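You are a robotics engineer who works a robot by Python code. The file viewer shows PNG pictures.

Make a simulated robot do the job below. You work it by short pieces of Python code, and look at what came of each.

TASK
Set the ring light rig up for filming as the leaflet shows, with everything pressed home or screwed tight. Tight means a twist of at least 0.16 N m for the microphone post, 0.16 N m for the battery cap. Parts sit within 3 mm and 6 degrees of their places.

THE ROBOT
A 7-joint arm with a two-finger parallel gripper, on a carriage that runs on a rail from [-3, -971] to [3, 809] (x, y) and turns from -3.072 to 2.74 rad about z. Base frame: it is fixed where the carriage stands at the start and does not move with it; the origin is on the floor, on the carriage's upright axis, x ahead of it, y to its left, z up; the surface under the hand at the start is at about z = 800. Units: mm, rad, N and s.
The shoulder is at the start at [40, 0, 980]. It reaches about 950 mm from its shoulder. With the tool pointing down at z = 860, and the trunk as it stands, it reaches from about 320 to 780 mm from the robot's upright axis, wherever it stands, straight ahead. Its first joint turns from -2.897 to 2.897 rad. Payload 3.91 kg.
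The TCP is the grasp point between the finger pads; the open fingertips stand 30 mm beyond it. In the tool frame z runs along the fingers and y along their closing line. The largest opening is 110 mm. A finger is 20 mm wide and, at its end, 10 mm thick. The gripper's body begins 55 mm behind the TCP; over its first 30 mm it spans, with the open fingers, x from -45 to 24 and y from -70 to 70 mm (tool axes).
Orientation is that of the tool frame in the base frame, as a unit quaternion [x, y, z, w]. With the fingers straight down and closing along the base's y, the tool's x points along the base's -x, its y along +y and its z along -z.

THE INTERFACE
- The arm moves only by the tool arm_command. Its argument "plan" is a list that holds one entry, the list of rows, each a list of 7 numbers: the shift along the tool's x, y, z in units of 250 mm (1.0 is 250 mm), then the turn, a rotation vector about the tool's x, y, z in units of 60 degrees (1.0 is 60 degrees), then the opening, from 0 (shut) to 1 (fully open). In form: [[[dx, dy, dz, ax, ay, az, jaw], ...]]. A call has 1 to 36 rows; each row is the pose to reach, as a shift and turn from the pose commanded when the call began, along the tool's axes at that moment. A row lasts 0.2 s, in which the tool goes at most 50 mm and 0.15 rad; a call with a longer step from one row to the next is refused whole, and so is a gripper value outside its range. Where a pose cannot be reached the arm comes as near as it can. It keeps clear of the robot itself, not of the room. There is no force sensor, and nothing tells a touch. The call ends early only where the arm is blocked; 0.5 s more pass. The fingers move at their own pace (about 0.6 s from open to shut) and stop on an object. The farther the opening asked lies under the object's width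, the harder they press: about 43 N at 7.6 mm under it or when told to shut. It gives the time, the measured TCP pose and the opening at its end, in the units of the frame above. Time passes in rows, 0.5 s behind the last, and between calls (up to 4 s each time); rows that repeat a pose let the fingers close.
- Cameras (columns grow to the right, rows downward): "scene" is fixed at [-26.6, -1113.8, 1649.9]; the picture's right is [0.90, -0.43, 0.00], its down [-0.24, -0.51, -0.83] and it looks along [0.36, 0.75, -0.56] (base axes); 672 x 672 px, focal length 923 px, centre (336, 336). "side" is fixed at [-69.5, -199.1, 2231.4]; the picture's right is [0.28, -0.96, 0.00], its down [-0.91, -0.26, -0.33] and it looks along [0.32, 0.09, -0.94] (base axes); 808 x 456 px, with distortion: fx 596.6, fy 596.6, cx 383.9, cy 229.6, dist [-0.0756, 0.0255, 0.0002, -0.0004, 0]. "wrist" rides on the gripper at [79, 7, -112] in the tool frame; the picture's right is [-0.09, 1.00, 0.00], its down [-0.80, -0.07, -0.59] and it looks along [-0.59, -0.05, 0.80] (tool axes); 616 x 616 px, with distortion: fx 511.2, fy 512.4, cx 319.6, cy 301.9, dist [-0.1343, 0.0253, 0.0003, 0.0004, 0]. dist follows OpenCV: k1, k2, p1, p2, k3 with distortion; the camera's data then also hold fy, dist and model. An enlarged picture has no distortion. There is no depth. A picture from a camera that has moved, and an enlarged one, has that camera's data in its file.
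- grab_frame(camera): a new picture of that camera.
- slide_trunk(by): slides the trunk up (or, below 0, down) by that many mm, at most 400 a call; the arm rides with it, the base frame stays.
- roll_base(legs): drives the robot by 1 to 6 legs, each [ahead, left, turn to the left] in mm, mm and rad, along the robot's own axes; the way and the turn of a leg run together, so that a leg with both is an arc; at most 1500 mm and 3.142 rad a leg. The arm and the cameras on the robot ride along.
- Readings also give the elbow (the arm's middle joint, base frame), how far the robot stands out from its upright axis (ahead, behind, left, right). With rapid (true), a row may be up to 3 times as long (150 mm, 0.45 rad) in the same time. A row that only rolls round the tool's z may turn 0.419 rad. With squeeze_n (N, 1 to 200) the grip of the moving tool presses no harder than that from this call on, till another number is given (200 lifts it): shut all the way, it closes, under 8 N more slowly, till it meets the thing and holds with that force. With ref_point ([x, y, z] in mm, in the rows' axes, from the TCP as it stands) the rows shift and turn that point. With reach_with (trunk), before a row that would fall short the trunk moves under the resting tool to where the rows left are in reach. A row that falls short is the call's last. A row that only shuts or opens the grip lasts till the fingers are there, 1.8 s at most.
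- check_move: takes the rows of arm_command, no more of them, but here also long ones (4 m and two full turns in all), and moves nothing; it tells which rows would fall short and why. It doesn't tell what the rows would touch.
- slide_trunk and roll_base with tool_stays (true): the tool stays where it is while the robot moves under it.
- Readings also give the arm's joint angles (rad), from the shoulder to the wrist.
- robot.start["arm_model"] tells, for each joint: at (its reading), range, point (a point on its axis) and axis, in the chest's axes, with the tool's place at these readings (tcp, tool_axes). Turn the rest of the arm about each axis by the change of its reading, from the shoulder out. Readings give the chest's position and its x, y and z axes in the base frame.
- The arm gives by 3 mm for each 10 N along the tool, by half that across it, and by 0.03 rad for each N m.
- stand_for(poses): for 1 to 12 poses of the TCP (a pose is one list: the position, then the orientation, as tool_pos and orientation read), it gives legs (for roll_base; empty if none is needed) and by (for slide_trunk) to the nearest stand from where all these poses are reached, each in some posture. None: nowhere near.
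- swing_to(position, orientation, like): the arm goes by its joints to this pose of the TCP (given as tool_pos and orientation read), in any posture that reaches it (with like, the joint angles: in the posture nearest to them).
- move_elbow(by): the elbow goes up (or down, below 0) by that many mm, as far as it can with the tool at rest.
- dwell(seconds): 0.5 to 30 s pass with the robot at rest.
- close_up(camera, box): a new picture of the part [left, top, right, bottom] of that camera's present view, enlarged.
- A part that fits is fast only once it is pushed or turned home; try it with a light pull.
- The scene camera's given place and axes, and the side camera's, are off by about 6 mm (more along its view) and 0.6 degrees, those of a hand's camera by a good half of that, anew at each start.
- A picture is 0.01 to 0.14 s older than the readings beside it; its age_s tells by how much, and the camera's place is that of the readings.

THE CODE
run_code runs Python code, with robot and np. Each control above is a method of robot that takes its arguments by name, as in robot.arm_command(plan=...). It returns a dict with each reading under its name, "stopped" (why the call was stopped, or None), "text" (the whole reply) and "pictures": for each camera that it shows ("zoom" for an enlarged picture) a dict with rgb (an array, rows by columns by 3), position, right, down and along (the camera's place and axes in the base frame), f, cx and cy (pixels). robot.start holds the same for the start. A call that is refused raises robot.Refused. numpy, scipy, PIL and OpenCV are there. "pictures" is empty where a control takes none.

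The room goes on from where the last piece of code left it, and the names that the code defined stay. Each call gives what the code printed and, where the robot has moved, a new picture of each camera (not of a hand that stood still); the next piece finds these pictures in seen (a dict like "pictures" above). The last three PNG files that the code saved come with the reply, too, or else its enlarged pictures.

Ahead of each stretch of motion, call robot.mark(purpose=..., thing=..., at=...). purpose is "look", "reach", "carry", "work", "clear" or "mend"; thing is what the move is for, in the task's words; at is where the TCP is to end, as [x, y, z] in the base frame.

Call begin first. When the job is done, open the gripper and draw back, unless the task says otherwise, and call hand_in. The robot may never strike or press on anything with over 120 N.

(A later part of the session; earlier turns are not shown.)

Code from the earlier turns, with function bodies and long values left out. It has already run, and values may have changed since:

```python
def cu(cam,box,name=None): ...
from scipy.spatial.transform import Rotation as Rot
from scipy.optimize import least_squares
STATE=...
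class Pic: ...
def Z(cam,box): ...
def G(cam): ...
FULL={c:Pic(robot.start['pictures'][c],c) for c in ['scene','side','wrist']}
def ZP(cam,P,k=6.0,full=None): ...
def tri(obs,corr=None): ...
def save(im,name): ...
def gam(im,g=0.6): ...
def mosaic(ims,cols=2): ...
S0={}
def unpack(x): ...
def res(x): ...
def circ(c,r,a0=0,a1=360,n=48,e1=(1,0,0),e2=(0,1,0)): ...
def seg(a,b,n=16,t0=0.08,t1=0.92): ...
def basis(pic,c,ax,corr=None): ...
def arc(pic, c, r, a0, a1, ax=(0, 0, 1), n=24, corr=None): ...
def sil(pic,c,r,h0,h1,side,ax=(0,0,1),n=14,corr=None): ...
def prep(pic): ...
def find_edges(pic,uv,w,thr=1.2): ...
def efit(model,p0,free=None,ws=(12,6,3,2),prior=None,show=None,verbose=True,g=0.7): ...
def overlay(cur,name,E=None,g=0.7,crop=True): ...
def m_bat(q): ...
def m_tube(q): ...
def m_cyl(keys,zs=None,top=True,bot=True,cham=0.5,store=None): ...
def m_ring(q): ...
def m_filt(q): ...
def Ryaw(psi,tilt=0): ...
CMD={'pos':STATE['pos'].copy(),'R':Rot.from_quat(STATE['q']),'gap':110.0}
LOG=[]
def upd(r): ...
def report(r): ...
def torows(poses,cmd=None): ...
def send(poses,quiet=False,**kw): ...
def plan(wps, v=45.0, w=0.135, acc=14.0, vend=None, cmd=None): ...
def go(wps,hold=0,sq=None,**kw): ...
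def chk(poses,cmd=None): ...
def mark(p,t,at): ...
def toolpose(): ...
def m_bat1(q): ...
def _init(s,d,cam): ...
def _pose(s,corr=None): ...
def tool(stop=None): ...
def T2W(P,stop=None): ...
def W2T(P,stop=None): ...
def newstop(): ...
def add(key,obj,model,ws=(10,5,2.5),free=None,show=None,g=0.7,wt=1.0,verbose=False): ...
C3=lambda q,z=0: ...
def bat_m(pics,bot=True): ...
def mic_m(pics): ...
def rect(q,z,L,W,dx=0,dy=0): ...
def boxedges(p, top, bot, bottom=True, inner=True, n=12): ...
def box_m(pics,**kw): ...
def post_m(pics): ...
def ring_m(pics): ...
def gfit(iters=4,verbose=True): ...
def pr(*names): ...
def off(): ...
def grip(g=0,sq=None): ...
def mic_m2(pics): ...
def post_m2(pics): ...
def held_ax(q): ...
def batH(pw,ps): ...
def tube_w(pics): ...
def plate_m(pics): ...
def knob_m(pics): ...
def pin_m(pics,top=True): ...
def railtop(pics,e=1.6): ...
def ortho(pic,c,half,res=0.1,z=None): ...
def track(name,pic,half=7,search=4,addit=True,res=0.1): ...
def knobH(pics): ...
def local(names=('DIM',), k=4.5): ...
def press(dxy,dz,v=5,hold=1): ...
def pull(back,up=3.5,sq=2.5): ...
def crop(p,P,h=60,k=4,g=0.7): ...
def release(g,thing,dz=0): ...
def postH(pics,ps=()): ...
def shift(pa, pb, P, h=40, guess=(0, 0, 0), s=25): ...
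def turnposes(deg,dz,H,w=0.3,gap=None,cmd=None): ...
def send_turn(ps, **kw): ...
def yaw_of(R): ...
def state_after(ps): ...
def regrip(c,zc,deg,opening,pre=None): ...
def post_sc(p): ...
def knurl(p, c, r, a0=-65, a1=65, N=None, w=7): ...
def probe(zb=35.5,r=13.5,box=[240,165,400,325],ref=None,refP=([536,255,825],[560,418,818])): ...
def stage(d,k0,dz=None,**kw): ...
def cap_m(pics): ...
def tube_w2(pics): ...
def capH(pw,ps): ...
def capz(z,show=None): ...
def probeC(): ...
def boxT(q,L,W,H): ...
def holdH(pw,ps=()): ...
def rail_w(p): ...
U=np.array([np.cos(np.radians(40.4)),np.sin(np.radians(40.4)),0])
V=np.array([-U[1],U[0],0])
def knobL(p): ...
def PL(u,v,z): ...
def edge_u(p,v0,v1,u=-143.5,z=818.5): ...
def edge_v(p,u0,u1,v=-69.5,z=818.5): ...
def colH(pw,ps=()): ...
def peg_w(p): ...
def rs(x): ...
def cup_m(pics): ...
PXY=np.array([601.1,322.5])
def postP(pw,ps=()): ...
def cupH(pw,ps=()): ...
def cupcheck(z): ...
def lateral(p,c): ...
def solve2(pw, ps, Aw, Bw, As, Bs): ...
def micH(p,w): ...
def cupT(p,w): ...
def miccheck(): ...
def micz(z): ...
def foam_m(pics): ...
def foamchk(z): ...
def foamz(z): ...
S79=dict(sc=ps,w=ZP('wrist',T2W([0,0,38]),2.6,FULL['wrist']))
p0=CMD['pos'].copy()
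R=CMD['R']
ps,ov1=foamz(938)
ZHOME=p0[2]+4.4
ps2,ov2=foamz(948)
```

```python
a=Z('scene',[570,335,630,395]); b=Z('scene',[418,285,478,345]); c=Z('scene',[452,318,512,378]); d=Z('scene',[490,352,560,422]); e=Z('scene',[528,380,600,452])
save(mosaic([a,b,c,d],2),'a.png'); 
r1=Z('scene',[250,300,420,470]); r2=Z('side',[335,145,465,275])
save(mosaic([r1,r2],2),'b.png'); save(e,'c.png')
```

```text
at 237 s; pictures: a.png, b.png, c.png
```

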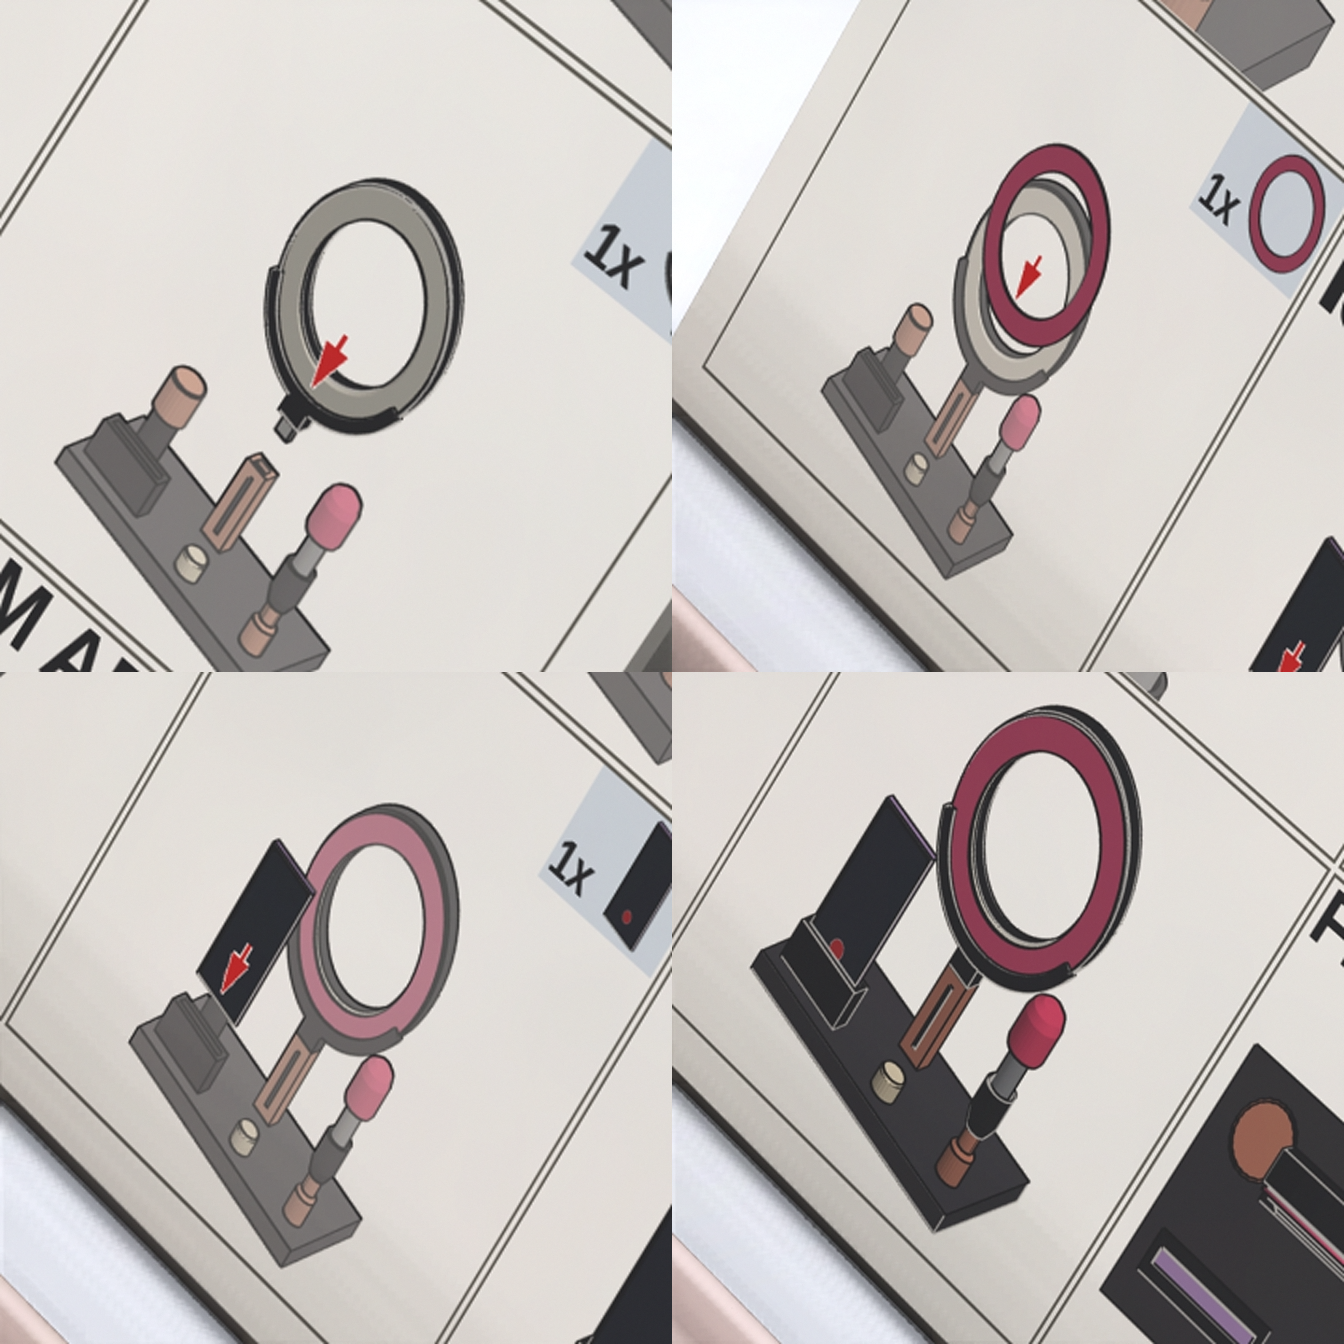

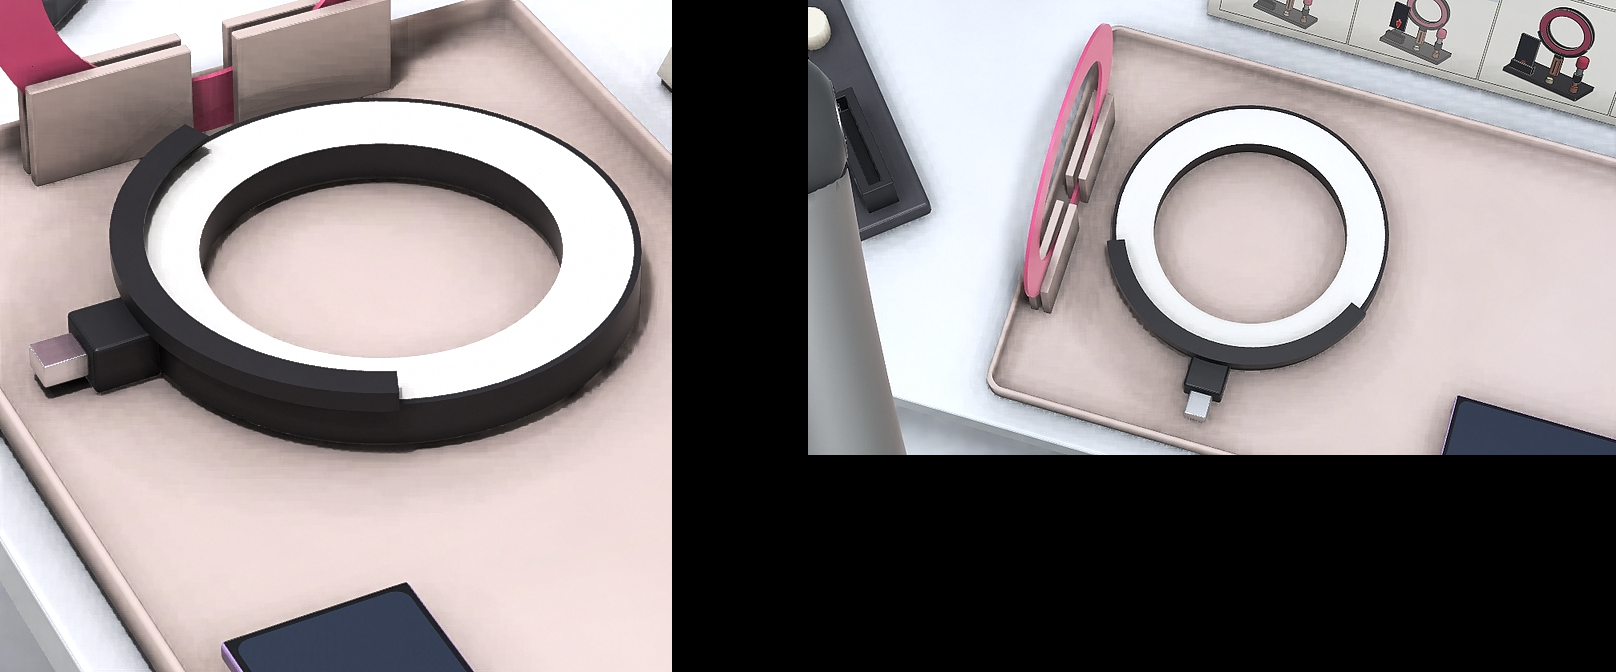

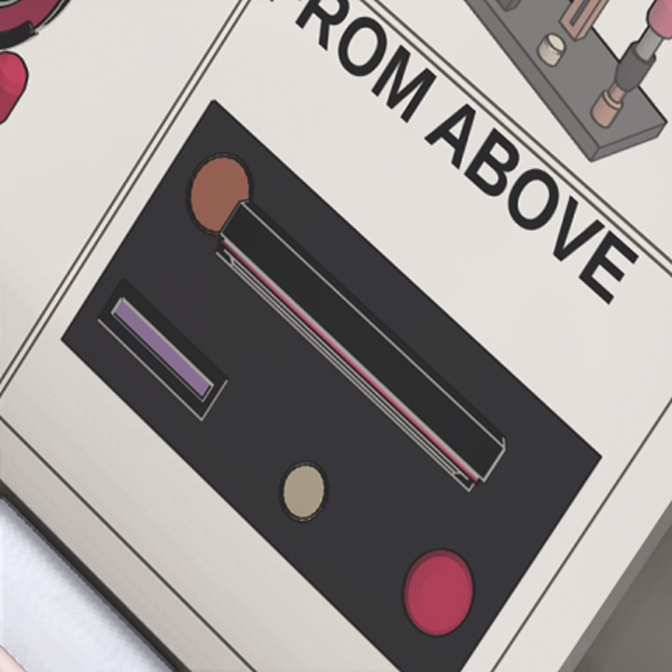

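```python
import json
am=robot.start['arm_model']; print(json.dumps(am) if not isinstance(am,str) else am)
print({k:v for k,v in robot.start.items() if k not in('arm_model','pictures','text')})
print(LOG[-1])
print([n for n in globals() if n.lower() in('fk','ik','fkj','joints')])
a=Z('scene',[230,0,400,170]); b=Z('side',[170,0,330,160]); save(mosaic([a,b],2),'a.png')
```

```text
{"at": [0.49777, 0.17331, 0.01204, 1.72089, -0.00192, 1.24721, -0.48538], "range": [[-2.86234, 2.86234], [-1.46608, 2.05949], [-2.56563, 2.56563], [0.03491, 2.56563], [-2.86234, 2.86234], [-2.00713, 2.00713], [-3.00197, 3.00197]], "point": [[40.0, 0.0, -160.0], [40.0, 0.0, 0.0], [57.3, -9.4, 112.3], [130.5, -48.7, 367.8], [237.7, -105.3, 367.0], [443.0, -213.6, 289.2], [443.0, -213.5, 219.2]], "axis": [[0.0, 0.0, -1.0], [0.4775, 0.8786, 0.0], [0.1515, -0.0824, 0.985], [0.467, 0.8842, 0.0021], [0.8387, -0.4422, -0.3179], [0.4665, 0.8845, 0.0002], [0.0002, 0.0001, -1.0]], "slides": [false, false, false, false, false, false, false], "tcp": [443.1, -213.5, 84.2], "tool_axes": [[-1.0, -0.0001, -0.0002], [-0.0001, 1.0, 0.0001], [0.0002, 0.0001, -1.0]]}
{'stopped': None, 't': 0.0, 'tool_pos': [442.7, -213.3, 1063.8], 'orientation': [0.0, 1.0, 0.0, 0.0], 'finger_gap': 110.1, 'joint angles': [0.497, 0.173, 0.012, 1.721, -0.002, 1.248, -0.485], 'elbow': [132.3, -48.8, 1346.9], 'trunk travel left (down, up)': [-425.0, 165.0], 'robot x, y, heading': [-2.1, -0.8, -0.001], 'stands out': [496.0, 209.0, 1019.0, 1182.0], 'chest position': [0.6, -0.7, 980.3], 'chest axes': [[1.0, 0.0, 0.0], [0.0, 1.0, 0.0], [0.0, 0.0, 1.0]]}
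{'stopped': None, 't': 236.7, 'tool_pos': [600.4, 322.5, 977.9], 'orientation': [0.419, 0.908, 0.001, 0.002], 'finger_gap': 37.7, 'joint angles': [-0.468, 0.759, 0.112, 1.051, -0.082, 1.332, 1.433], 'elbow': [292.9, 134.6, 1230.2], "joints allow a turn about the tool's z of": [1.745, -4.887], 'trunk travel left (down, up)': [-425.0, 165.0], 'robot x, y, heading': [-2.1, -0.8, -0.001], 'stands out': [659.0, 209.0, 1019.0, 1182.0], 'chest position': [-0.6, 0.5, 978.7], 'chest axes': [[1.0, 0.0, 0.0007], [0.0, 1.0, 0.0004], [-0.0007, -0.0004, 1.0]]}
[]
at 237 s; pictures: a.png
```

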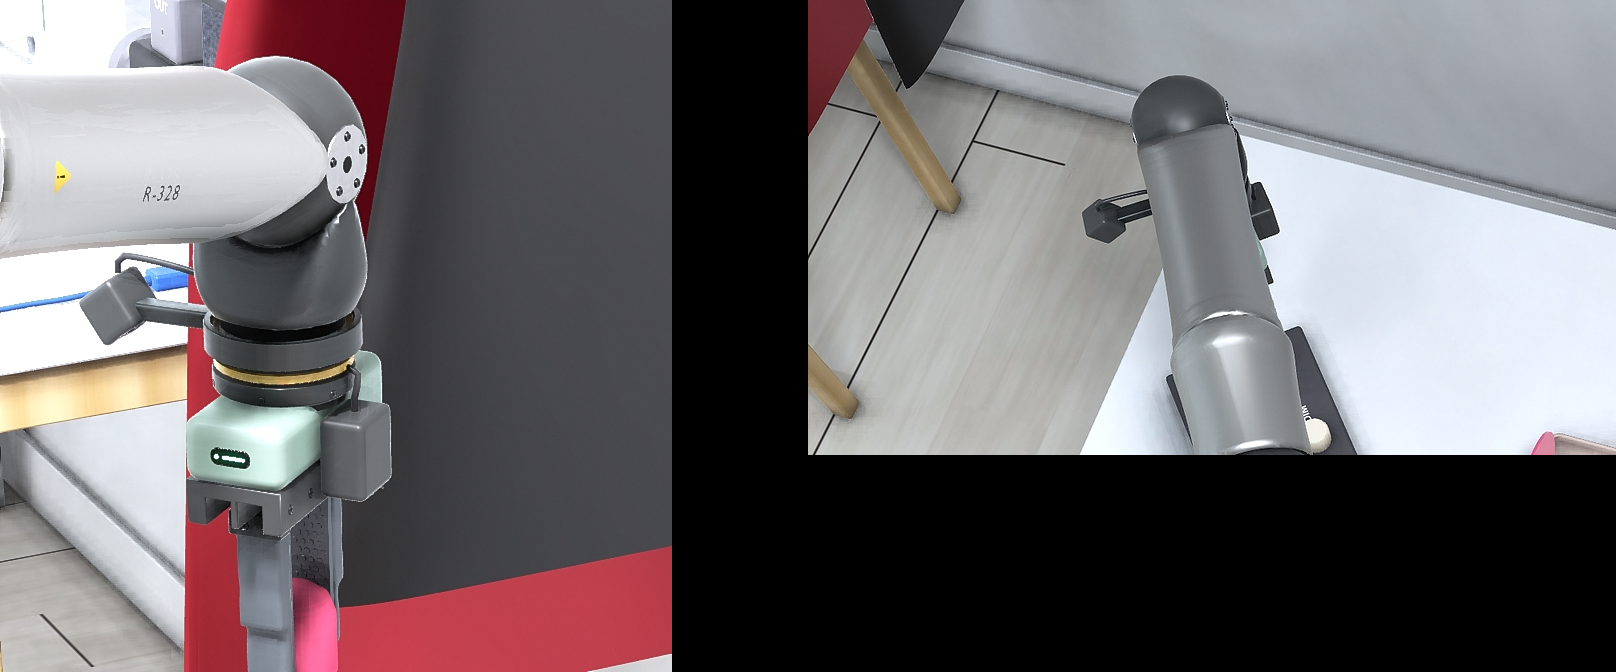

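```python
S82=dict(sc_plug=ZP('scene',[356,-103,820],10),sd_plug=ZP('side',[356,-103,820],10),sc_r=ZP('scene',[460,-104,820],4),sd_r=ZP('side',[460,-104,820],3.6),sc_lip=ZP('scene',[440,-195,825],10))
save(mosaic([gam(S82['sc_plug'].rgb),gam(S82['sd_plug'].rgb),gam(S82['sc_lip'].rgb),gam(S0['w_r'].rgb)],2),'a.png')
print({k:v.rgb.shape for k,v in S82.items()})
```

```text
{'sc_plug': (672, 672, 3), 'sd_plug': (455, 808, 3), 'sc_r': (672, 672, 3), 'sd_r': (455, 808, 3), 'sc_lip': (672, 672, 3)}
at 237 s; pictures: a.png
```

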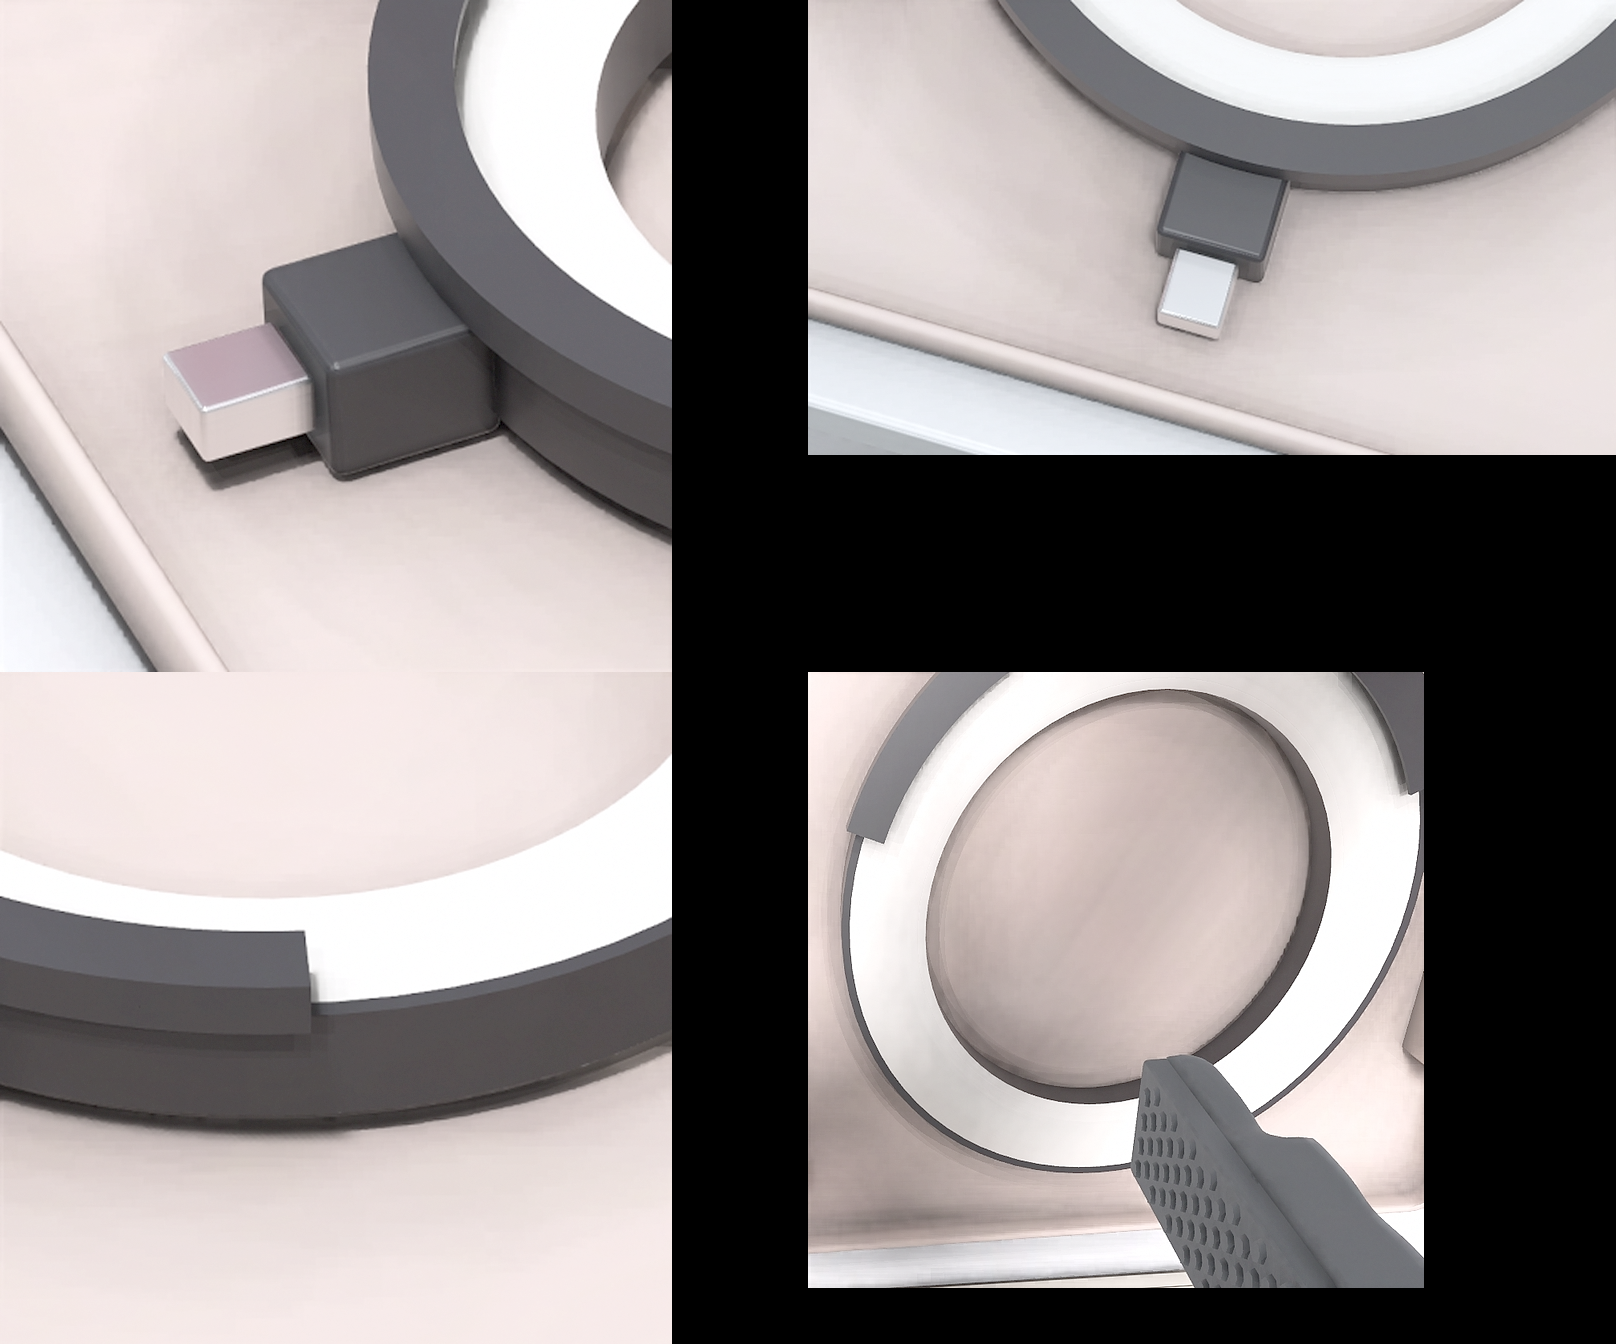

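```python
def rl_frame(q):
    a=np.radians(q['yaw']); A=np.array([np.cos(a),np.sin(a),0]); B=np.array([-np.sin(a),np.cos(a),0]); return A,B,C3(q,0)
def rl_box(q,a0,a1,w,z0,z1):
    A,B,c=rl_frame(q); cs=[(a1,w),(a0,w),(a0,-w),(a1,-w)]
    return [c+A*a+B*b+[0,0,z1] for a,b in cs],[c+A*a+B*b+[0,0,z0] for a,b in cs]
def rl_m(q):
    A,B,c=rl_frame(q); sc,sd,scr,sdr,sl=[S82[k] for k in('sc_plug','sd_plug','sc_r','sd_r','sc_lip')]; o=[]
    K=lambda r,z,a0,a1,n=24:circ(c+[0,0,z],r,a0,a1,n,A,B)
    for p in (scr,sdr): o+=[(p,K(q['ri'],q['zt'],a,a+85)) for a in(0,90,180,270)]
    o+=[(scr,K(q['ro'],q['zt'],150,230)),(sdr,K(q['ro'],q['zt'],110,250))]
    o+=[(sc,K(q['rl'],q['zl'],-40,-5)),(sc,K(q['rli'],q['zl'],0,30)),(sd,K(q['rli'],q['zl'],-50,40)),(sd,K(q['rl'],q['zl'],15,40)),(sd,K(q['rl'],q['zt'],15,45)),(sl,K(q['rli'],q['zl'],45,66)),(sl,K(q['rl'],q['zl'],48,66)),(sl,K(q['rl'],q['zt'],48,66))]
    t,b=rl_box(q,104,q['an'],q['wn'],803.8,q['zn'])   # 0: end,+b (the -y side)
    o+=[(sc,seg(t[3],t[2])),(sc,seg(t[3],b[3],8,0.1,0.45)),(sc,seg(b[0],b[1])),(sd,seg(t[3],t[2])),(sd,seg(b[0],b[1],12,0.15,0.9))]
    t,b=rl_box(q,q['an'],q['ap'],q['wp'],q['z0'],q['z1'])
    o+=[(sc,seg(t[3],t[2])),(sc,seg(t[3],b[3],8)),(sc,seg(b[3],b[0],10)),(sc,seg(b[0],b[1])),(sc,seg(t[2],t[1])),(sc,seg(t[1],b[1],8)),(sd,seg(t[2],t[1],10)),(sd,seg(t[3],t[2],10)),(sd,seg(b[0],b[3],10))]
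    return o
RL=efit(rl_m,dict(x=473.7,y=-104.3,yaw=179.5,zt=824,ri=69.7,ro=100,rl=103,rli=90,zl=833,an=124.7,wn=13,zn=824,ap=142.3,wp=8,z0=809,z1=819),ws=(12,6,3,2))
out=overlay(efit.cur,'a.png')
```

```text
x=474.28(±0.08) y=-103.66(±0.08) yaw=179.85(±0.05) zt=823.51(±0.10) ri=69.79(±0.05) ro=97.84(±0.19) rl=103.89(±0.08) rli=90.95(±0.09) zl=834.06(±0.07) an=125.64(±0.09) wn=13.83(±0.05) zn=824.16(±0.08) ap=142.72(±0.10) wp=7.86(±0.09) z0=810.08(±0.10) z1=819.36(±0.09) | n 540 med 0.23
at 237 s; pictures: a.png
```

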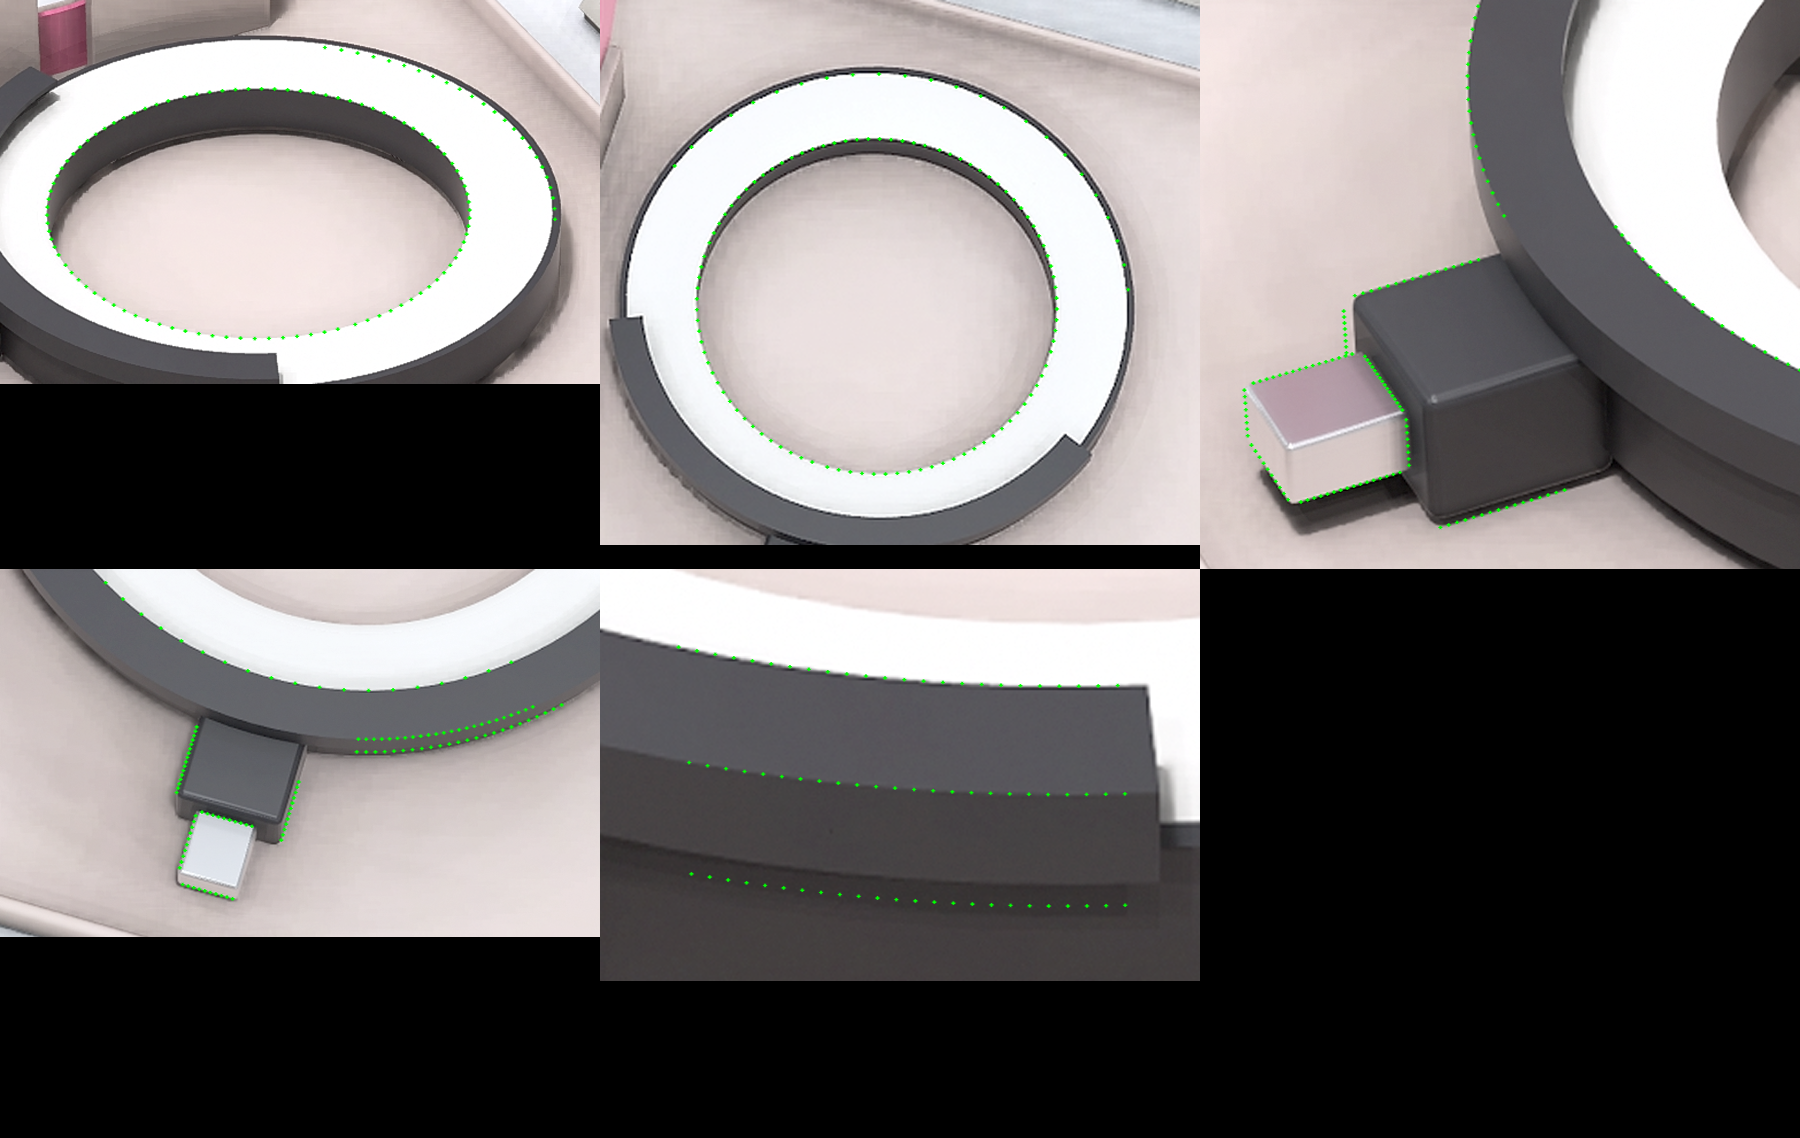

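```python
AJ0=np.array(am['at']); ARNG=np.array(am['range']); APT=np.array(am['point']); AAX=np.array(am['axis']); AAX/=np.linalg.norm(AAX,axis=1,keepdims=True)
def fk(j,chest=(0,0,980.)):
    R=np.eye(3); t=np.zeros(3); pts=[]
    for i in range(7):
        pts.append(R@APT[i]+t); Ri=Rot.from_rotvec(AAX[i]*(j[i]-AJ0[i])).as_matrix(); t=t+R@(APT[i]-Ri@APT[i]); R=R@Ri
    return R@np.array(am['tcp'])+t+chest, Rot.from_matrix(R@np.array(am['tool_axes']).T), np.array(pts)+chest
def ik(p,R,j0,chest=(0,0,980.),w=3.0,jref=None,wr=0):
    def f(j):
        P,Q,_=fk(j,chest); r=[P-p,(Q*R.inv()).as_rotvec()*300,(j-j0)*w]
        if jref is not None: r.append((j-jref)*wr)
        return np.concatenate(r)
    s=least_squares(f,np.clip(j0,ARNG[:,0]+0.021,ARNG[:,1]-0.021),bounds=(ARNG[:,0]+0.02,ARNG[:,1]-0.02)); return s.x,np.linalg.norm(s.fun[:6])
def trackj(poses,j0=None,chest=(0,0,980.),every=3):
    j=np.array(STATE['j'] if j0 is None else j0,float); out=[]
    for i,(p,R,g) in enumerate(poses):
        j2,e=ik(p,R,j,chest); dj=abs(j2-j).max(); j=j2; pts=fk(j,chest)[2]; out.append((j,pts))
        if i%every==0 or i==len(poses)-1: print(i,np.round(p),np.round(j,2),'dj %.2f err %.1f'%(dj,e),'elb',np.round(pts[3]),'wr',np.round(pts[5]))
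    return out
print(fk(STATE['j'])[0],STATE['pos'])
RUP=Rot.from_matrix(np.array([[0,0,1.],U,V]).T); print(RUP.as_matrix(),np.linalg.det(np.array([[0,0,1.],U,V])))
COL=np.array([473.5,299.2,0])
RLY=Ryaw(-180.15); GP=np.array([360.5,-103.4,836.])
c0=dict(CMD,pos=np.r_[p0[:2],ZHOME],gap=60)
P1=plan([(np.r_[p0[:2],1090],Ryaw(-55),None,60),((430,60,1090),Ryaw(-140),None,60),((361,-103,1090),Ryaw(-175),50,70),(GP+[0,0,45],RLY,46)],cmd=c0)
o1=trackj(P1); chk(P1)
```

```text
[600.84 324.33 977.51] [600.4 322.5 977.9]
[[ 0.    0.76 -0.65]
 [ 0.    0.65  0.76]
 [ 1.    0.    0.  ]] 1.0000000000000002
0 [601. 324. 987.] [-0.47  0.76  0.11  1.03 -0.08  1.36  1.44] dj 0.03 err 0.0 elb [ 295.  134. 1230.] wr [ 601.  324. 1192.]
3 [ 590.  308. 1080.] [-0.47  0.69  0.08  0.89 -0.05  1.56  1.58] dj 0.10 err 0.0 elb [ 279.  125. 1250.] wr [ 590.  308. 1285.]
6 [ 544.  237. 1090.] [-0.44  0.44 -0.    1.27  0.    1.43  1.89] dj 0.12 err 0.0 elb [ 217.   83. 1308.] wr [ 545.  237. 1295.]
9 [ 498.  165. 1090.] [-0.42  0.24 -0.09  1.56  0.02  1.34  2.18] dj 0.10 err 0.0 elb [ 158.   49. 1340.] wr [ 498.  165. 1295.]
12 [ 452.   93. 1090.] [-0.38  0.07 -0.16  1.77  0.01  1.3   2.47] dj 0.09 err 0.0 elb [ 103.   18. 1356.] wr [ 452.   93. 1295.]
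15 [ 406.    2. 1090.] [-0.28 -0.08 -0.26  1.93 -0.02  1.28  2.69] dj 0.06 err 0.0 elb [  50.   -7. 1362.] wr [ 406.    2. 1295.]
18 [ 363.  -97. 1056.] [-0.14 -0.14 -0.39  2.08 -0.06  1.19  2.82] dj 0.08 err 0.0 elb [  25.  -16. 1361.] wr [ 364.  -97. 1261.]
21 [ 361. -103.  931.] [-0.1   0.04 -0.42  2.3   0.02  0.81  2.79] dj 0.11 err 0.0 elb [  90.  -10. 1358.] wr [ 361. -103. 1136.]
24 [ 360. -103.  881.] [-0.08  0.15 -0.41  2.36  0.1   0.65  2.73] dj 0.02 err 0.0 elb [ 133.   -8. 1350.] wr [ 361. -104. 1086.]
every row is in reach
at 237 s; pictures: scene, wrist, side
```

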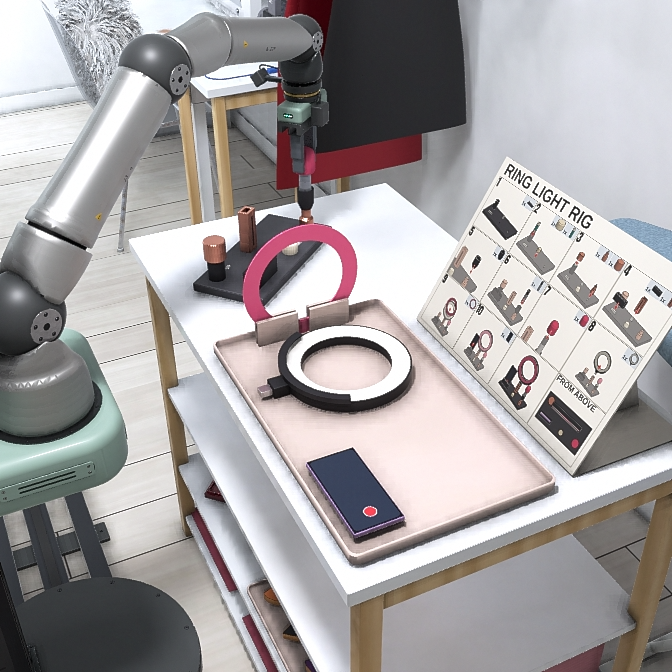

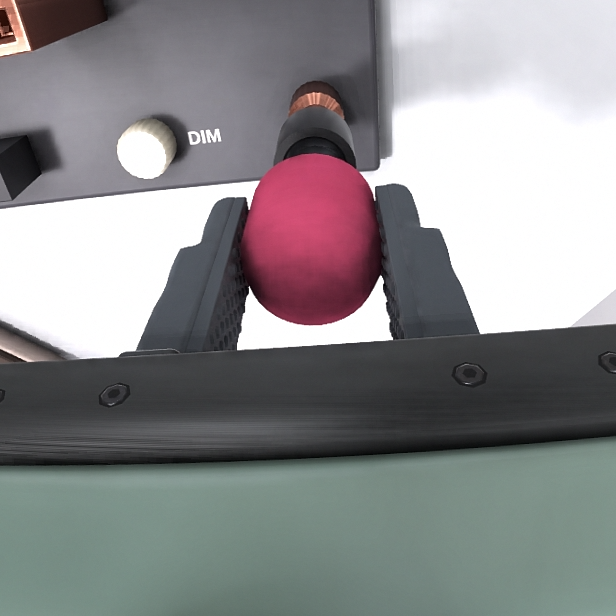

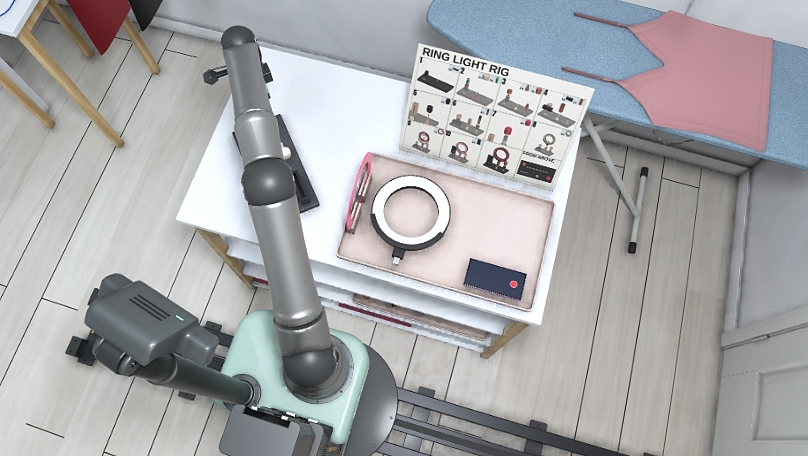

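```python
def grid(xs,ys,zs): return np.array([[x,y,z] for x in xs for y in ys for z in zs],float)
OB={}
OB['filter']=np.concatenate([circ((460,29,901),r,n=72,e1=(1,0,0),e2=(0,0,1)) for r in(70,85,99)])
OB['board']=np.array([[643+150*t,y,800+265*t] for t in np.linspace(0,1,20) for y in np.linspace(-440,-25,28)])
OB['mic']=np.concatenate([circ((*PXY,z),20 if z>935 else 16,n=16) for z in np.arange(830,986,8)])
OB['cap']=np.concatenate([circ((386.3,229.2,z),19.5,n=16) for z in np.arange(830,895,8)])
OB['holder']=np.array([np.array([450.7,184.1,z])+U*a+V*b for a in np.linspace(-41.2,41.2,12) for b in(-11.8,0,11.8) for z in(835,855.3)])
OB['knob']=circ((537,255.4,837.5),12,n=12)
def segd(P,a,b):
    d=b-a; t=np.clip((P-a)@d/(d@d),0,1); return np.linalg.norm(P-a-t[:,None]*d,axis=1)
def boxd(P,lo,hi): return np.linalg.norm(np.maximum(0,np.maximum(np.array(lo)-P,P-np.array(hi))),axis=1)
HB=[((-45,-70,-85),(24,70,-55)),((-55,-30,-125),(0,30,-70)),((-28,-72,-120),(28,72,-80)),((55,-18,-140),(105,32,-90)),((0,-5,-140),(80,20,-115))]
def clear(j,chest=(0,0,980.),held=None,names=None):
    p,R,pts=fk(j,chest); res={}
    for n,P in OB.items():
        if names and n not in names: continue
        T=R.inv().apply(P-p)
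        d=dict(up=segd(P,pts[1],pts[3]).min()-58,fore=segd(P,pts[3],pts[5]).min()-46,wr=segd(P,pts[5],p+R.apply([0,0,-160])).min()-44,hand=min(boxd(T,*b).min() for b in HB),fing=boxd(T,(-10,-40,-55),(10,40,30)).min())
        if held is not None: d['held']=np.linalg.norm(T[:,None]-held[None],axis=2).min()
        k=min(d,key=d.get); res[n]=(k,int(d[k]))
    if held is not None:
        H=p+R.apply(held); res['self']=('held',int(min(segd(H,pts[3],pts[5]).min()-46,segd(H,pts[1],pts[3]).min()-58)))
    return res
HRING=np.concatenate([circ((113.8,0,z),r,n=48) for z,r in((32,100),(12,100),(2,104),(22,70))]+[grid([-29],[-8,8],[17,27])])
TUP=COL+[0,0,899.5+11.8]-V*22.2; print(TUP)
def swivel_scan(p,R,chest,j0):
    for d in np.arange(-0.8,0.81,0.2):
        def f(j):
            P,Q,pts=fk(j,chest); s,e,w=pts[1],pts[3],pts[5]; a=(w-s)/np.linalg.norm(w-s); up=np.array([0,0,1.])-a*a[2]; up/=np.linalg.norm(up); lf=np.cross(up,a)
            return np.r_[P-p,(Q*R.inv()).as_rotvec()*300,(np.arctan2((e-s)@lf,(e-s)@up)-d)*200]
        s=least_squares(f,j0); print('sw %.1f'%d,np.round(s.x,2),'elb',np.round(fk(s.x,chest)[2][3]),clear(s.x,chest,names=('filter','board')))
for ch in ((0,0,980.),(0,0,1140.),(0,-120,1140.)):
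    print(ch); swivel_scan(TUP,RUP,ch,np.array([-0.2,0.9,0,1.2,1.2,1.8,0.8]))
```

```text
[487.89 282.29 911.3 ]
(0, 0, 980.0)
sw -0.8 [0.32 1.19 0.87 1.48 0.62 1.45 0.97] elb [ 393.  -85. 1097.] {'filter': ('fore', -34), 'board': ('fore', 119)}
sw -0.6 [0.21 1.1  0.68 1.48 0.77 1.54 0.86] elb [ 389.  -52. 1125.] {'filter': ('fore', -18), 'board': ('fore', 122)}
sw -0.4 [0.09 1.03 0.47 1.48 0.92 1.64 0.77] elb [ 383.  -13. 1146.] {'filter': ('fore', -1), 'board': ('fore', 122)}
sw -0.2 [-0.06  0.99  0.24  1.48  1.05  1.75  0.7 ] elb [ 376.   28. 1159.] {'filter': ('fore', 16), 'board': ('fore', 122)}
sw -0.0 [-0.21  0.97 -0.    1.48  1.18  1.88  0.63] elb [ 367.   71. 1164.] {'filter': ('fore', 33), 'board': ('fore', 122)}
sw 0.2 [-0.37  0.99 -0.24  1.48  1.31  2.01  0.59] elb [ 357.  114. 1159.] {'filter': ('fore', 48), 'board': ('fore', 122)}
sw 0.4 [-0.52  1.03 -0.47  1.48  1.44  2.14  0.56] elb [ 347.  155. 1146.] {'filter': ('fore', 59), 'board': ('fore', 122)}
sw 0.6 [-0.64  1.1  -0.68  1.48  1.58  2.28  0.54] elb [ 336.  192. 1125.] {'filter': ('fore', 64), 'board': ('fore', 122)}
sw 0.8 [-0.74  1.19 -0.87  1.48  1.73  2.42  0.56] elb [ 326.  224. 1097.] {'filter': ('fore', 66), 'board': ('fore', 122)}
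(0, 0, 1140.0)
sw -0.8 [0.22 1.48 0.74 1.29 0.52 1.45 0.81] elb [ 417.  -59. 1146.] {'filter': ('fore', -7), 'board': ('fore', 121)}
sw -0.6 [0.13 1.41 0.56 1.29 0.69 1.52 0.71] elb [ 420.  -29. 1169.] {'filter': ('fore', 7), 'board': ('fore', 122)}
sw -0.4 [0.02 1.36 0.38 1.29 0.84 1.61 0.62] elb [ 419.    6. 1187.] {'filter': ('fore', 20), 'board': ('fore', 122)}
sw -0.2 [-0.09  1.32  0.19  1.29  0.99  1.71  0.55] elb [ 415.   42. 1197.] {'filter': ('fore', 33), 'board': ('fore', 122)}
sw -0.0 [-0.21  1.31 -0.    1.29  1.14  1.82  0.49] elb [ 408.   80. 1201.] {'filter': ('fore', 45), 'board': ('fore', 122)}
sw 0.2 [-0.33  1.32 -0.19  1.29  1.28  1.93  0.44] elb [ 399.  117. 1197.] {'filter': ('fore', 54), 'board': ('fore', 122)}
sw 0.4 [-0.45  1.36 -0.38  1.29  1.43  2.05  0.41] elb [ 387.  152. 1187.] {'filter': ('fore', 61), 'board': ('fore', 122)}
sw 0.6 [-0.56  1.41 -0.56  1.29  1.58  2.17  0.4 ] elb [ 374.  184. 1169.] {'filter': ('fore', 64), 'board': ('fore', 122)}
sw 0.8 [-0.65  1.48 -0.74  1.29  1.75  2.3   0.42] elb [ 359.  210. 1146.] {'filter': ('fore', 66), 'board': ('fore', 122)}
(0, -120, 1140.0)
sw -0.8 [-0.03  1.53  0.74  1.1   0.64  1.4   0.87] elb [ 420.  -84. 1127.] {'filter': ('fore', -17), 'board': ('fore', 119)}
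sw -0.6 [-0.11  1.47  0.56  1.1   0.82  1.48  0.79] elb [ 417.  -59. 1146.] {'filter': ('fore', -7), 'board': ('fore', 121)}
sw -0.4 [-0.2   1.42  0.38  1.1   1.    1.56  0.72] elb [ 411.  -31. 1161.] {'filter': ('fore', 2), 'board': ('fore', 122)}
sw -0.2 [-0.3   1.4   0.19  1.1   1.16  1.65  0.67] elb [ 402.   -1. 1170.] {'filter': ('fore', 11), 'board': ('fore', 122)}
sw -0.0 [-0.4   1.39 -0.    1.1   1.33  1.76  0.64] elb [ 390.   28. 1173.] {'filter': ('fore', 21), 'board': ('fore', 122)}
sw 0.2 [-0.5   1.4  -0.19  1.1   1.49  1.86  0.62] elb [ 377.   57. 1170.] {'filter': ('fore', 29), 'board': ('fore', 122)}
sw 0.4 [-0.6   1.42 -0.38  1.1   1.66  1.97  0.62] elb [ 362.   84. 1161.] {'filter': ('fore', 38), 'board': ('fore', 122)}
sw 0.6 [-0.69  1.47 -0.56  1.1   1.84  2.07  0.64] elb [ 346.  108. 1146.] {'filter': ('fore', 45), 'board': ('fore', 122)}
sw 0.8 [-0.77  1.53 -0.74  1.1   2.03  2.17  0.69] elb [ 330.  128. 1127.] {'filter': ('fore', 51), 'board': ('fore', 122)}
at 237 s; pictures: none, as the robot has not moved
```

```python
def trackj(poses,j0=None,chest=(0,0,980.),every=3,held=None,sw=0.0):
    j=np.array(STATE['j'] if j0 is None else j0,float); out=[]
    for i,(p,R,g) in enumerate(poses):
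        jp=j.copy()
        def f(j):
            P,Q,pts=fk(j,chest); s,e,w=pts[1],pts[3],pts[5]; a=(w-s)/np.linalg.norm(w-s); up=np.array([0,0,1.])-a*a[2]; up/=np.linalg.norm(up); lf=np.cross(up,a)
            return np.r_[P-p,(Q*R.inv()).as_rotvec()*300,(np.arctan2((e-s)@lf,(e-s)@up)-sw)*3,(j-jp)*1.5]
        s=least_squares(f,np.clip(j,ARNG[:,0]+0.031,ARNG[:,1]-0.031),bounds=(ARNG[:,0]+0.03,ARNG[:,1]-0.03)); j=s.x; pts=fk(j,chest)[2]; out.append((j,pts))
        if i%every==0 or i==len(poses)-1:
            c=clear(j,chest,held); k=min(c,key=lambda k:c[k][1])
            print(i,np.round(p),np.round(j,2),'dj %.2f err %.1f'%(abs(j-jp).max(),np.linalg.norm(s.fun[:6])),'elb',np.round(pts[3]),k,c[k])
    return out
CH=(0,0,1139.)
c0=dict(CMD,pos=np.r_[p0[:2],ZHOME+160],gap=60)
P1=plan([((400,-20,1100),Ryaw(-165),None,90),((361,-103,1000),Ryaw(-178),50,70),(GP+[0,0,45],RLY,46),(GP,RLY,46)],cmd=c0)
o1=trackj(P1,chest=CH)
def slerp(Ra,Rb,t): return Ra*Rot.from_rotvec((Ra.inv()*Rb).as_rotvec()*t)
Rp=lambda psi,a:Ryaw(psi,a)
print((Ryaw(-49.6,90)*RUP.inv()).magnitude(),(Ryaw(-49.6,-90)*RUP.inv()).magnitude())
P2=plan([((380,-108,960),Ryaw(-180,22),None,50),((440,-90,1090),Ryaw(-160,42),None,70),((500,130,1110),Ryaw(-90,66),None,80),(TUP+[0,0,180],Ryaw(-53,84),None,70),(TUP+[0,0,60],RUP)],cmd=dict(pos=GP+[0,0,12],R=RLY,gap=0))
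o2=trackj(P2,o1[-1][0],CH,2,HRING)
```

```text
0 [ 597.  318. 1138.] [-0.49  0.74  0.05  1.08 -0.04  1.32  1.44] dj 0.06 err 0.0 elb [ 289.  136. 1395.] mic ('fing', 125)
3 [ 565.  264. 1132.] [-0.48  0.58 -0.02  1.37  0.01  1.19  1.68] dj 0.11 err 0.0 elb [ 253.  110. 1436.] mic ('fing', 120)
6 [ 526.  196. 1124.] [-0.43  0.42 -0.05  1.65  0.03  1.07  1.98] dj 0.10 err 0.0 elb [ 215.   77. 1470.] mic ('fing', 152)
9 [ 486.  128. 1117.] [-0.36  0.29 -0.09  1.87  0.03  0.98  2.26] dj 0.09 err 0.0 elb [ 178.   48. 1492.] filter ('fing', 120)
12 [ 447.   61. 1109.] [-0.28  0.18 -0.15  2.06  0.03  0.91  2.52] dj 0.08 err 0.0 elb [ 143.   24. 1506.] filter ('fing', 79)
15 [ 405.  -13. 1089.] [-0.18  0.11 -0.23  2.22  0.03  0.82  2.73] dj 0.06 err 0.0 elb [ 118.    6. 1513.] filter ('fing', 68)
18 [ 366.  -92. 1000.] [ 0.04  0.25 -0.26  2.38  0.13  0.52  2.68] dj 0.12 err 0.0 elb [ 169.  -15. 1498.] filter ('fing', 81)
21 [ 361. -103.  881.] [ 0.26  0.58 -0.06  2.39  0.2   0.17  2.64] dj 0.10 err 0.0 elb [ 273.  -64. 1435.] filter ('hand', 60)
24 [ 360. -103.  836.] [ 0.3   0.72 -0.02  2.36  0.2   0.05  2.64] dj 0.02 err 0.0 elb [ 308.  -83. 1398.] filter ('hand', 60)
1.3597399555105182e-16 3.141592653589793
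0 [ 362. -104.  856.] [ 0.31  0.66 -0.01  2.39  0.19  0.07  2.64] dj 0.06 err 0.0 elb [ 290.  -81. 1416.] filter ('held', 33)
2 [ 371. -106.  907.] [ 0.5   0.5   0.16  2.49  0.16 -0.02  2.62] dj 0.13 err 0.0 elb [ 230.  -97. 1456.] filter ('held', 36)
4 [ 393. -104.  986.] [ 1.07  0.33  0.72  2.54 -0.02 -0.04  2.67] dj 0.34 err 4.3 elb [ 134. -121. 1489.] filter ('held', 28)
6 [ 423.  -92. 1052.] [ 1.65  0.42  1.35  2.5  -0.1   0.04  2.55] dj 0.25 err 0.0 elb [  63. -166. 1482.] filter ('held', 65)
8 [ 445.  -60. 1086.] [1.71 0.59 1.49 2.44 0.07 0.13 2.19] dj 0.21 err 0.0 elb [  48. -216. 1454.] filter ('fing', 76)
10 [ 460.  -18. 1097.] [1.57 0.6  1.39 2.37 0.7  0.29 1.44] dj 0.45 err 0.0 elb [  78. -219. 1449.] filter ('held', 69)
12 [ 472.   28. 1101.] [1.09 0.38 0.87 2.28 1.15 0.71 0.92] dj 0.26 err 0.0 elb [ 142. -133. 1482.] filter ('held', 62)
14 [ 484.   74. 1105.] [0.69 0.41 0.52 2.17 1.16 0.96 0.81] dj 0.19 err 0.0 elb [ 192. -101. 1475.] filter ('held', 85)
16 [ 493.  123. 1106.] [0.38 0.49 0.29 2.04 1.15 1.18 0.74] dj 0.14 err 0.0 elb [ 240.  -69. 1457.] filter ('hand', 86)
18 [ 495.  176. 1104.] [0.15 0.6  0.15 1.89 1.14 1.39 0.7 ] dj 0.11 err 0.0 elb [ 284.  -30. 1431.] filter ('hand', 91)
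20 [ 492.  232. 1096.] [-0.04  0.74  0.08  1.72  1.14  1.58  0.67] dj 0.10 err 0.0 elb [ 323.   13. 1395.] filter ('hand', 104)
22 [ 488.  279. 1054.] [-0.17  0.95  0.04  1.52  1.14  1.76  0.62] dj 0.12 err 0.0 elb [ 366.   59. 1329.] mic ('hand', 44)
24 [488. 282. 994.] [-0.21  1.11  0.01  1.43  1.15  1.81  0.55] dj 0.07 err 0.0 elb [ 390.   73. 1273.] mic ('hand', 25)
26 [488. 282. 971.] [-0.21  1.17  0.    1.39  1.15  1.83  0.53] dj 0.02 err 0.0 elb [ 397.   77. 1251.] mic ('hand', 24)
at 237 s; pictures: none, as the robot has not moved
```

```python
c0=dict(CMD,pos=np.r_[p0[:2],ZHOME-0.5],gap=58)
P1=plan([(np.r_[p0[:2],1075],Ryaw(-52),None,40),((420,30,1095),Ryaw(-150),None,80),((361,-103,1040),Ryaw(-177),48,70),(GP+[0,0,42],RLY,46)],cmd=c0)
o1=trackj(P1,every=2)
release(58,'foam windscreen',dz=6.5)
mark('reach','ring light',GP)
send(P1); newstop()
S83=dict(w=ZP('wrist',[355,-103,822],3,FULL['wrist']),sc=ZP('scene',[360,-103,840],6),mic=ZP('scene',[*PXY,930]))
save(mosaic([gam(S83['w'].rgb),S83['sc'],S83['mic']],2),'a.png')
```

```text
0 [601. 324. 987.] [-0.5   0.76  0.05  1.03 -0.04  1.36  1.41] dj 0.06 err 0.0 elb [ 292.  139. 1231.] mic ('fing', 0)
2 [ 600.  324. 1044.] [-0.52  0.75  0.01  0.89 -0.01  1.51  1.42] dj 0.10 err 0.0 elb [ 288.  142. 1233.] mic ('fing', 32)
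4 [ 576.  283. 1078.] [-0.5   0.59 -0.02  1.06  0.01  1.49  1.63] dj 0.13 err 0.0 elb [ 255.  116. 1274.] mic ('fing', 65)
6 [ 547.  238. 1081.] [-0.46  0.45 -0.04  1.28  0.02  1.41  1.84] dj 0.11 err 0.0 elb [ 219.   87. 1306.] mic ('fing', 85)
8 [ 519.  192. 1084.] [-0.42  0.32 -0.06  1.46  0.02  1.36  2.04] dj 0.10 err 0.0 elb [ 184.   62. 1328.] mic ('fing', 132)
10 [ 491.  146. 1087.] [-0.38  0.21 -0.08  1.61  0.02  1.32  2.24] dj 0.10 err 0.0 elb [ 149.   41. 1344.] filter ('fing', 116)
12 [ 463.  100. 1090.] [-0.34  0.11 -0.12  1.73  0.01  1.3   2.43] dj 0.09 err 0.0 elb [ 115.   22. 1354.] filter ('fing', 74)
14 [ 434.   51. 1090.] [-0.3   0.01 -0.17  1.85  0.    1.29  2.6 ] dj 0.08 err 0.0 elb [  81.    6. 1360.] filter ('fing', 59)
16 [ 404.   -7. 1078.] [-0.22 -0.07 -0.23  1.97 -0.02  1.25  2.74] dj 0.06 err 0.0 elb [  51.   -6. 1362.] filter ('fing', 59)
18 [ 372.  -77. 1042.] [-0.1  -0.11 -0.31  2.1  -0.04  1.14  2.81] dj 0.07 err 0.0 elb [  35.  -12. 1362.] filter ('fing', 76)
20 [ 361. -103.  962.] [-0.04 -0.02 -0.35  2.26 -0.01  0.9   2.81] dj 0.13 err 0.0 elb [  69.  -12. 1361.] filter ('hand', 73)
22 [ 361. -103.  901.] [-0.02  0.1  -0.34  2.34  0.05  0.71  2.77] dj 0.08 err 0.0 elb [ 114.  -11. 1354.] filter ('hand', 60)
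24 [ 360. -103.  878.] [ 0.02  0.15 -0.31  2.36  0.08  0.64  2.75] dj 0.02 err 0.0 elb [ 133.  -13. 1350.] filter ('hand', 60)
t 242.9 pos [ 361.1 -104.5  878.9] err [ 0.6 -1.1  0.9] rot mrad [-0.   -2.   -1.38] gap 47.0 j [-0.079, 0.161, -0.421, 2.358, 0.112, 0.639, 2.719] stopped None
stop 83 tool(cam) [ 360.03 -105.49  877.88] -cmd [-0.47 -2.09 -0.12] read-cam [1.07 0.99 1.02] rot-cmd mrad [-0.94 -1.5   1.26]
at 243 s; pictures: scene, wrist, side, a.png
```

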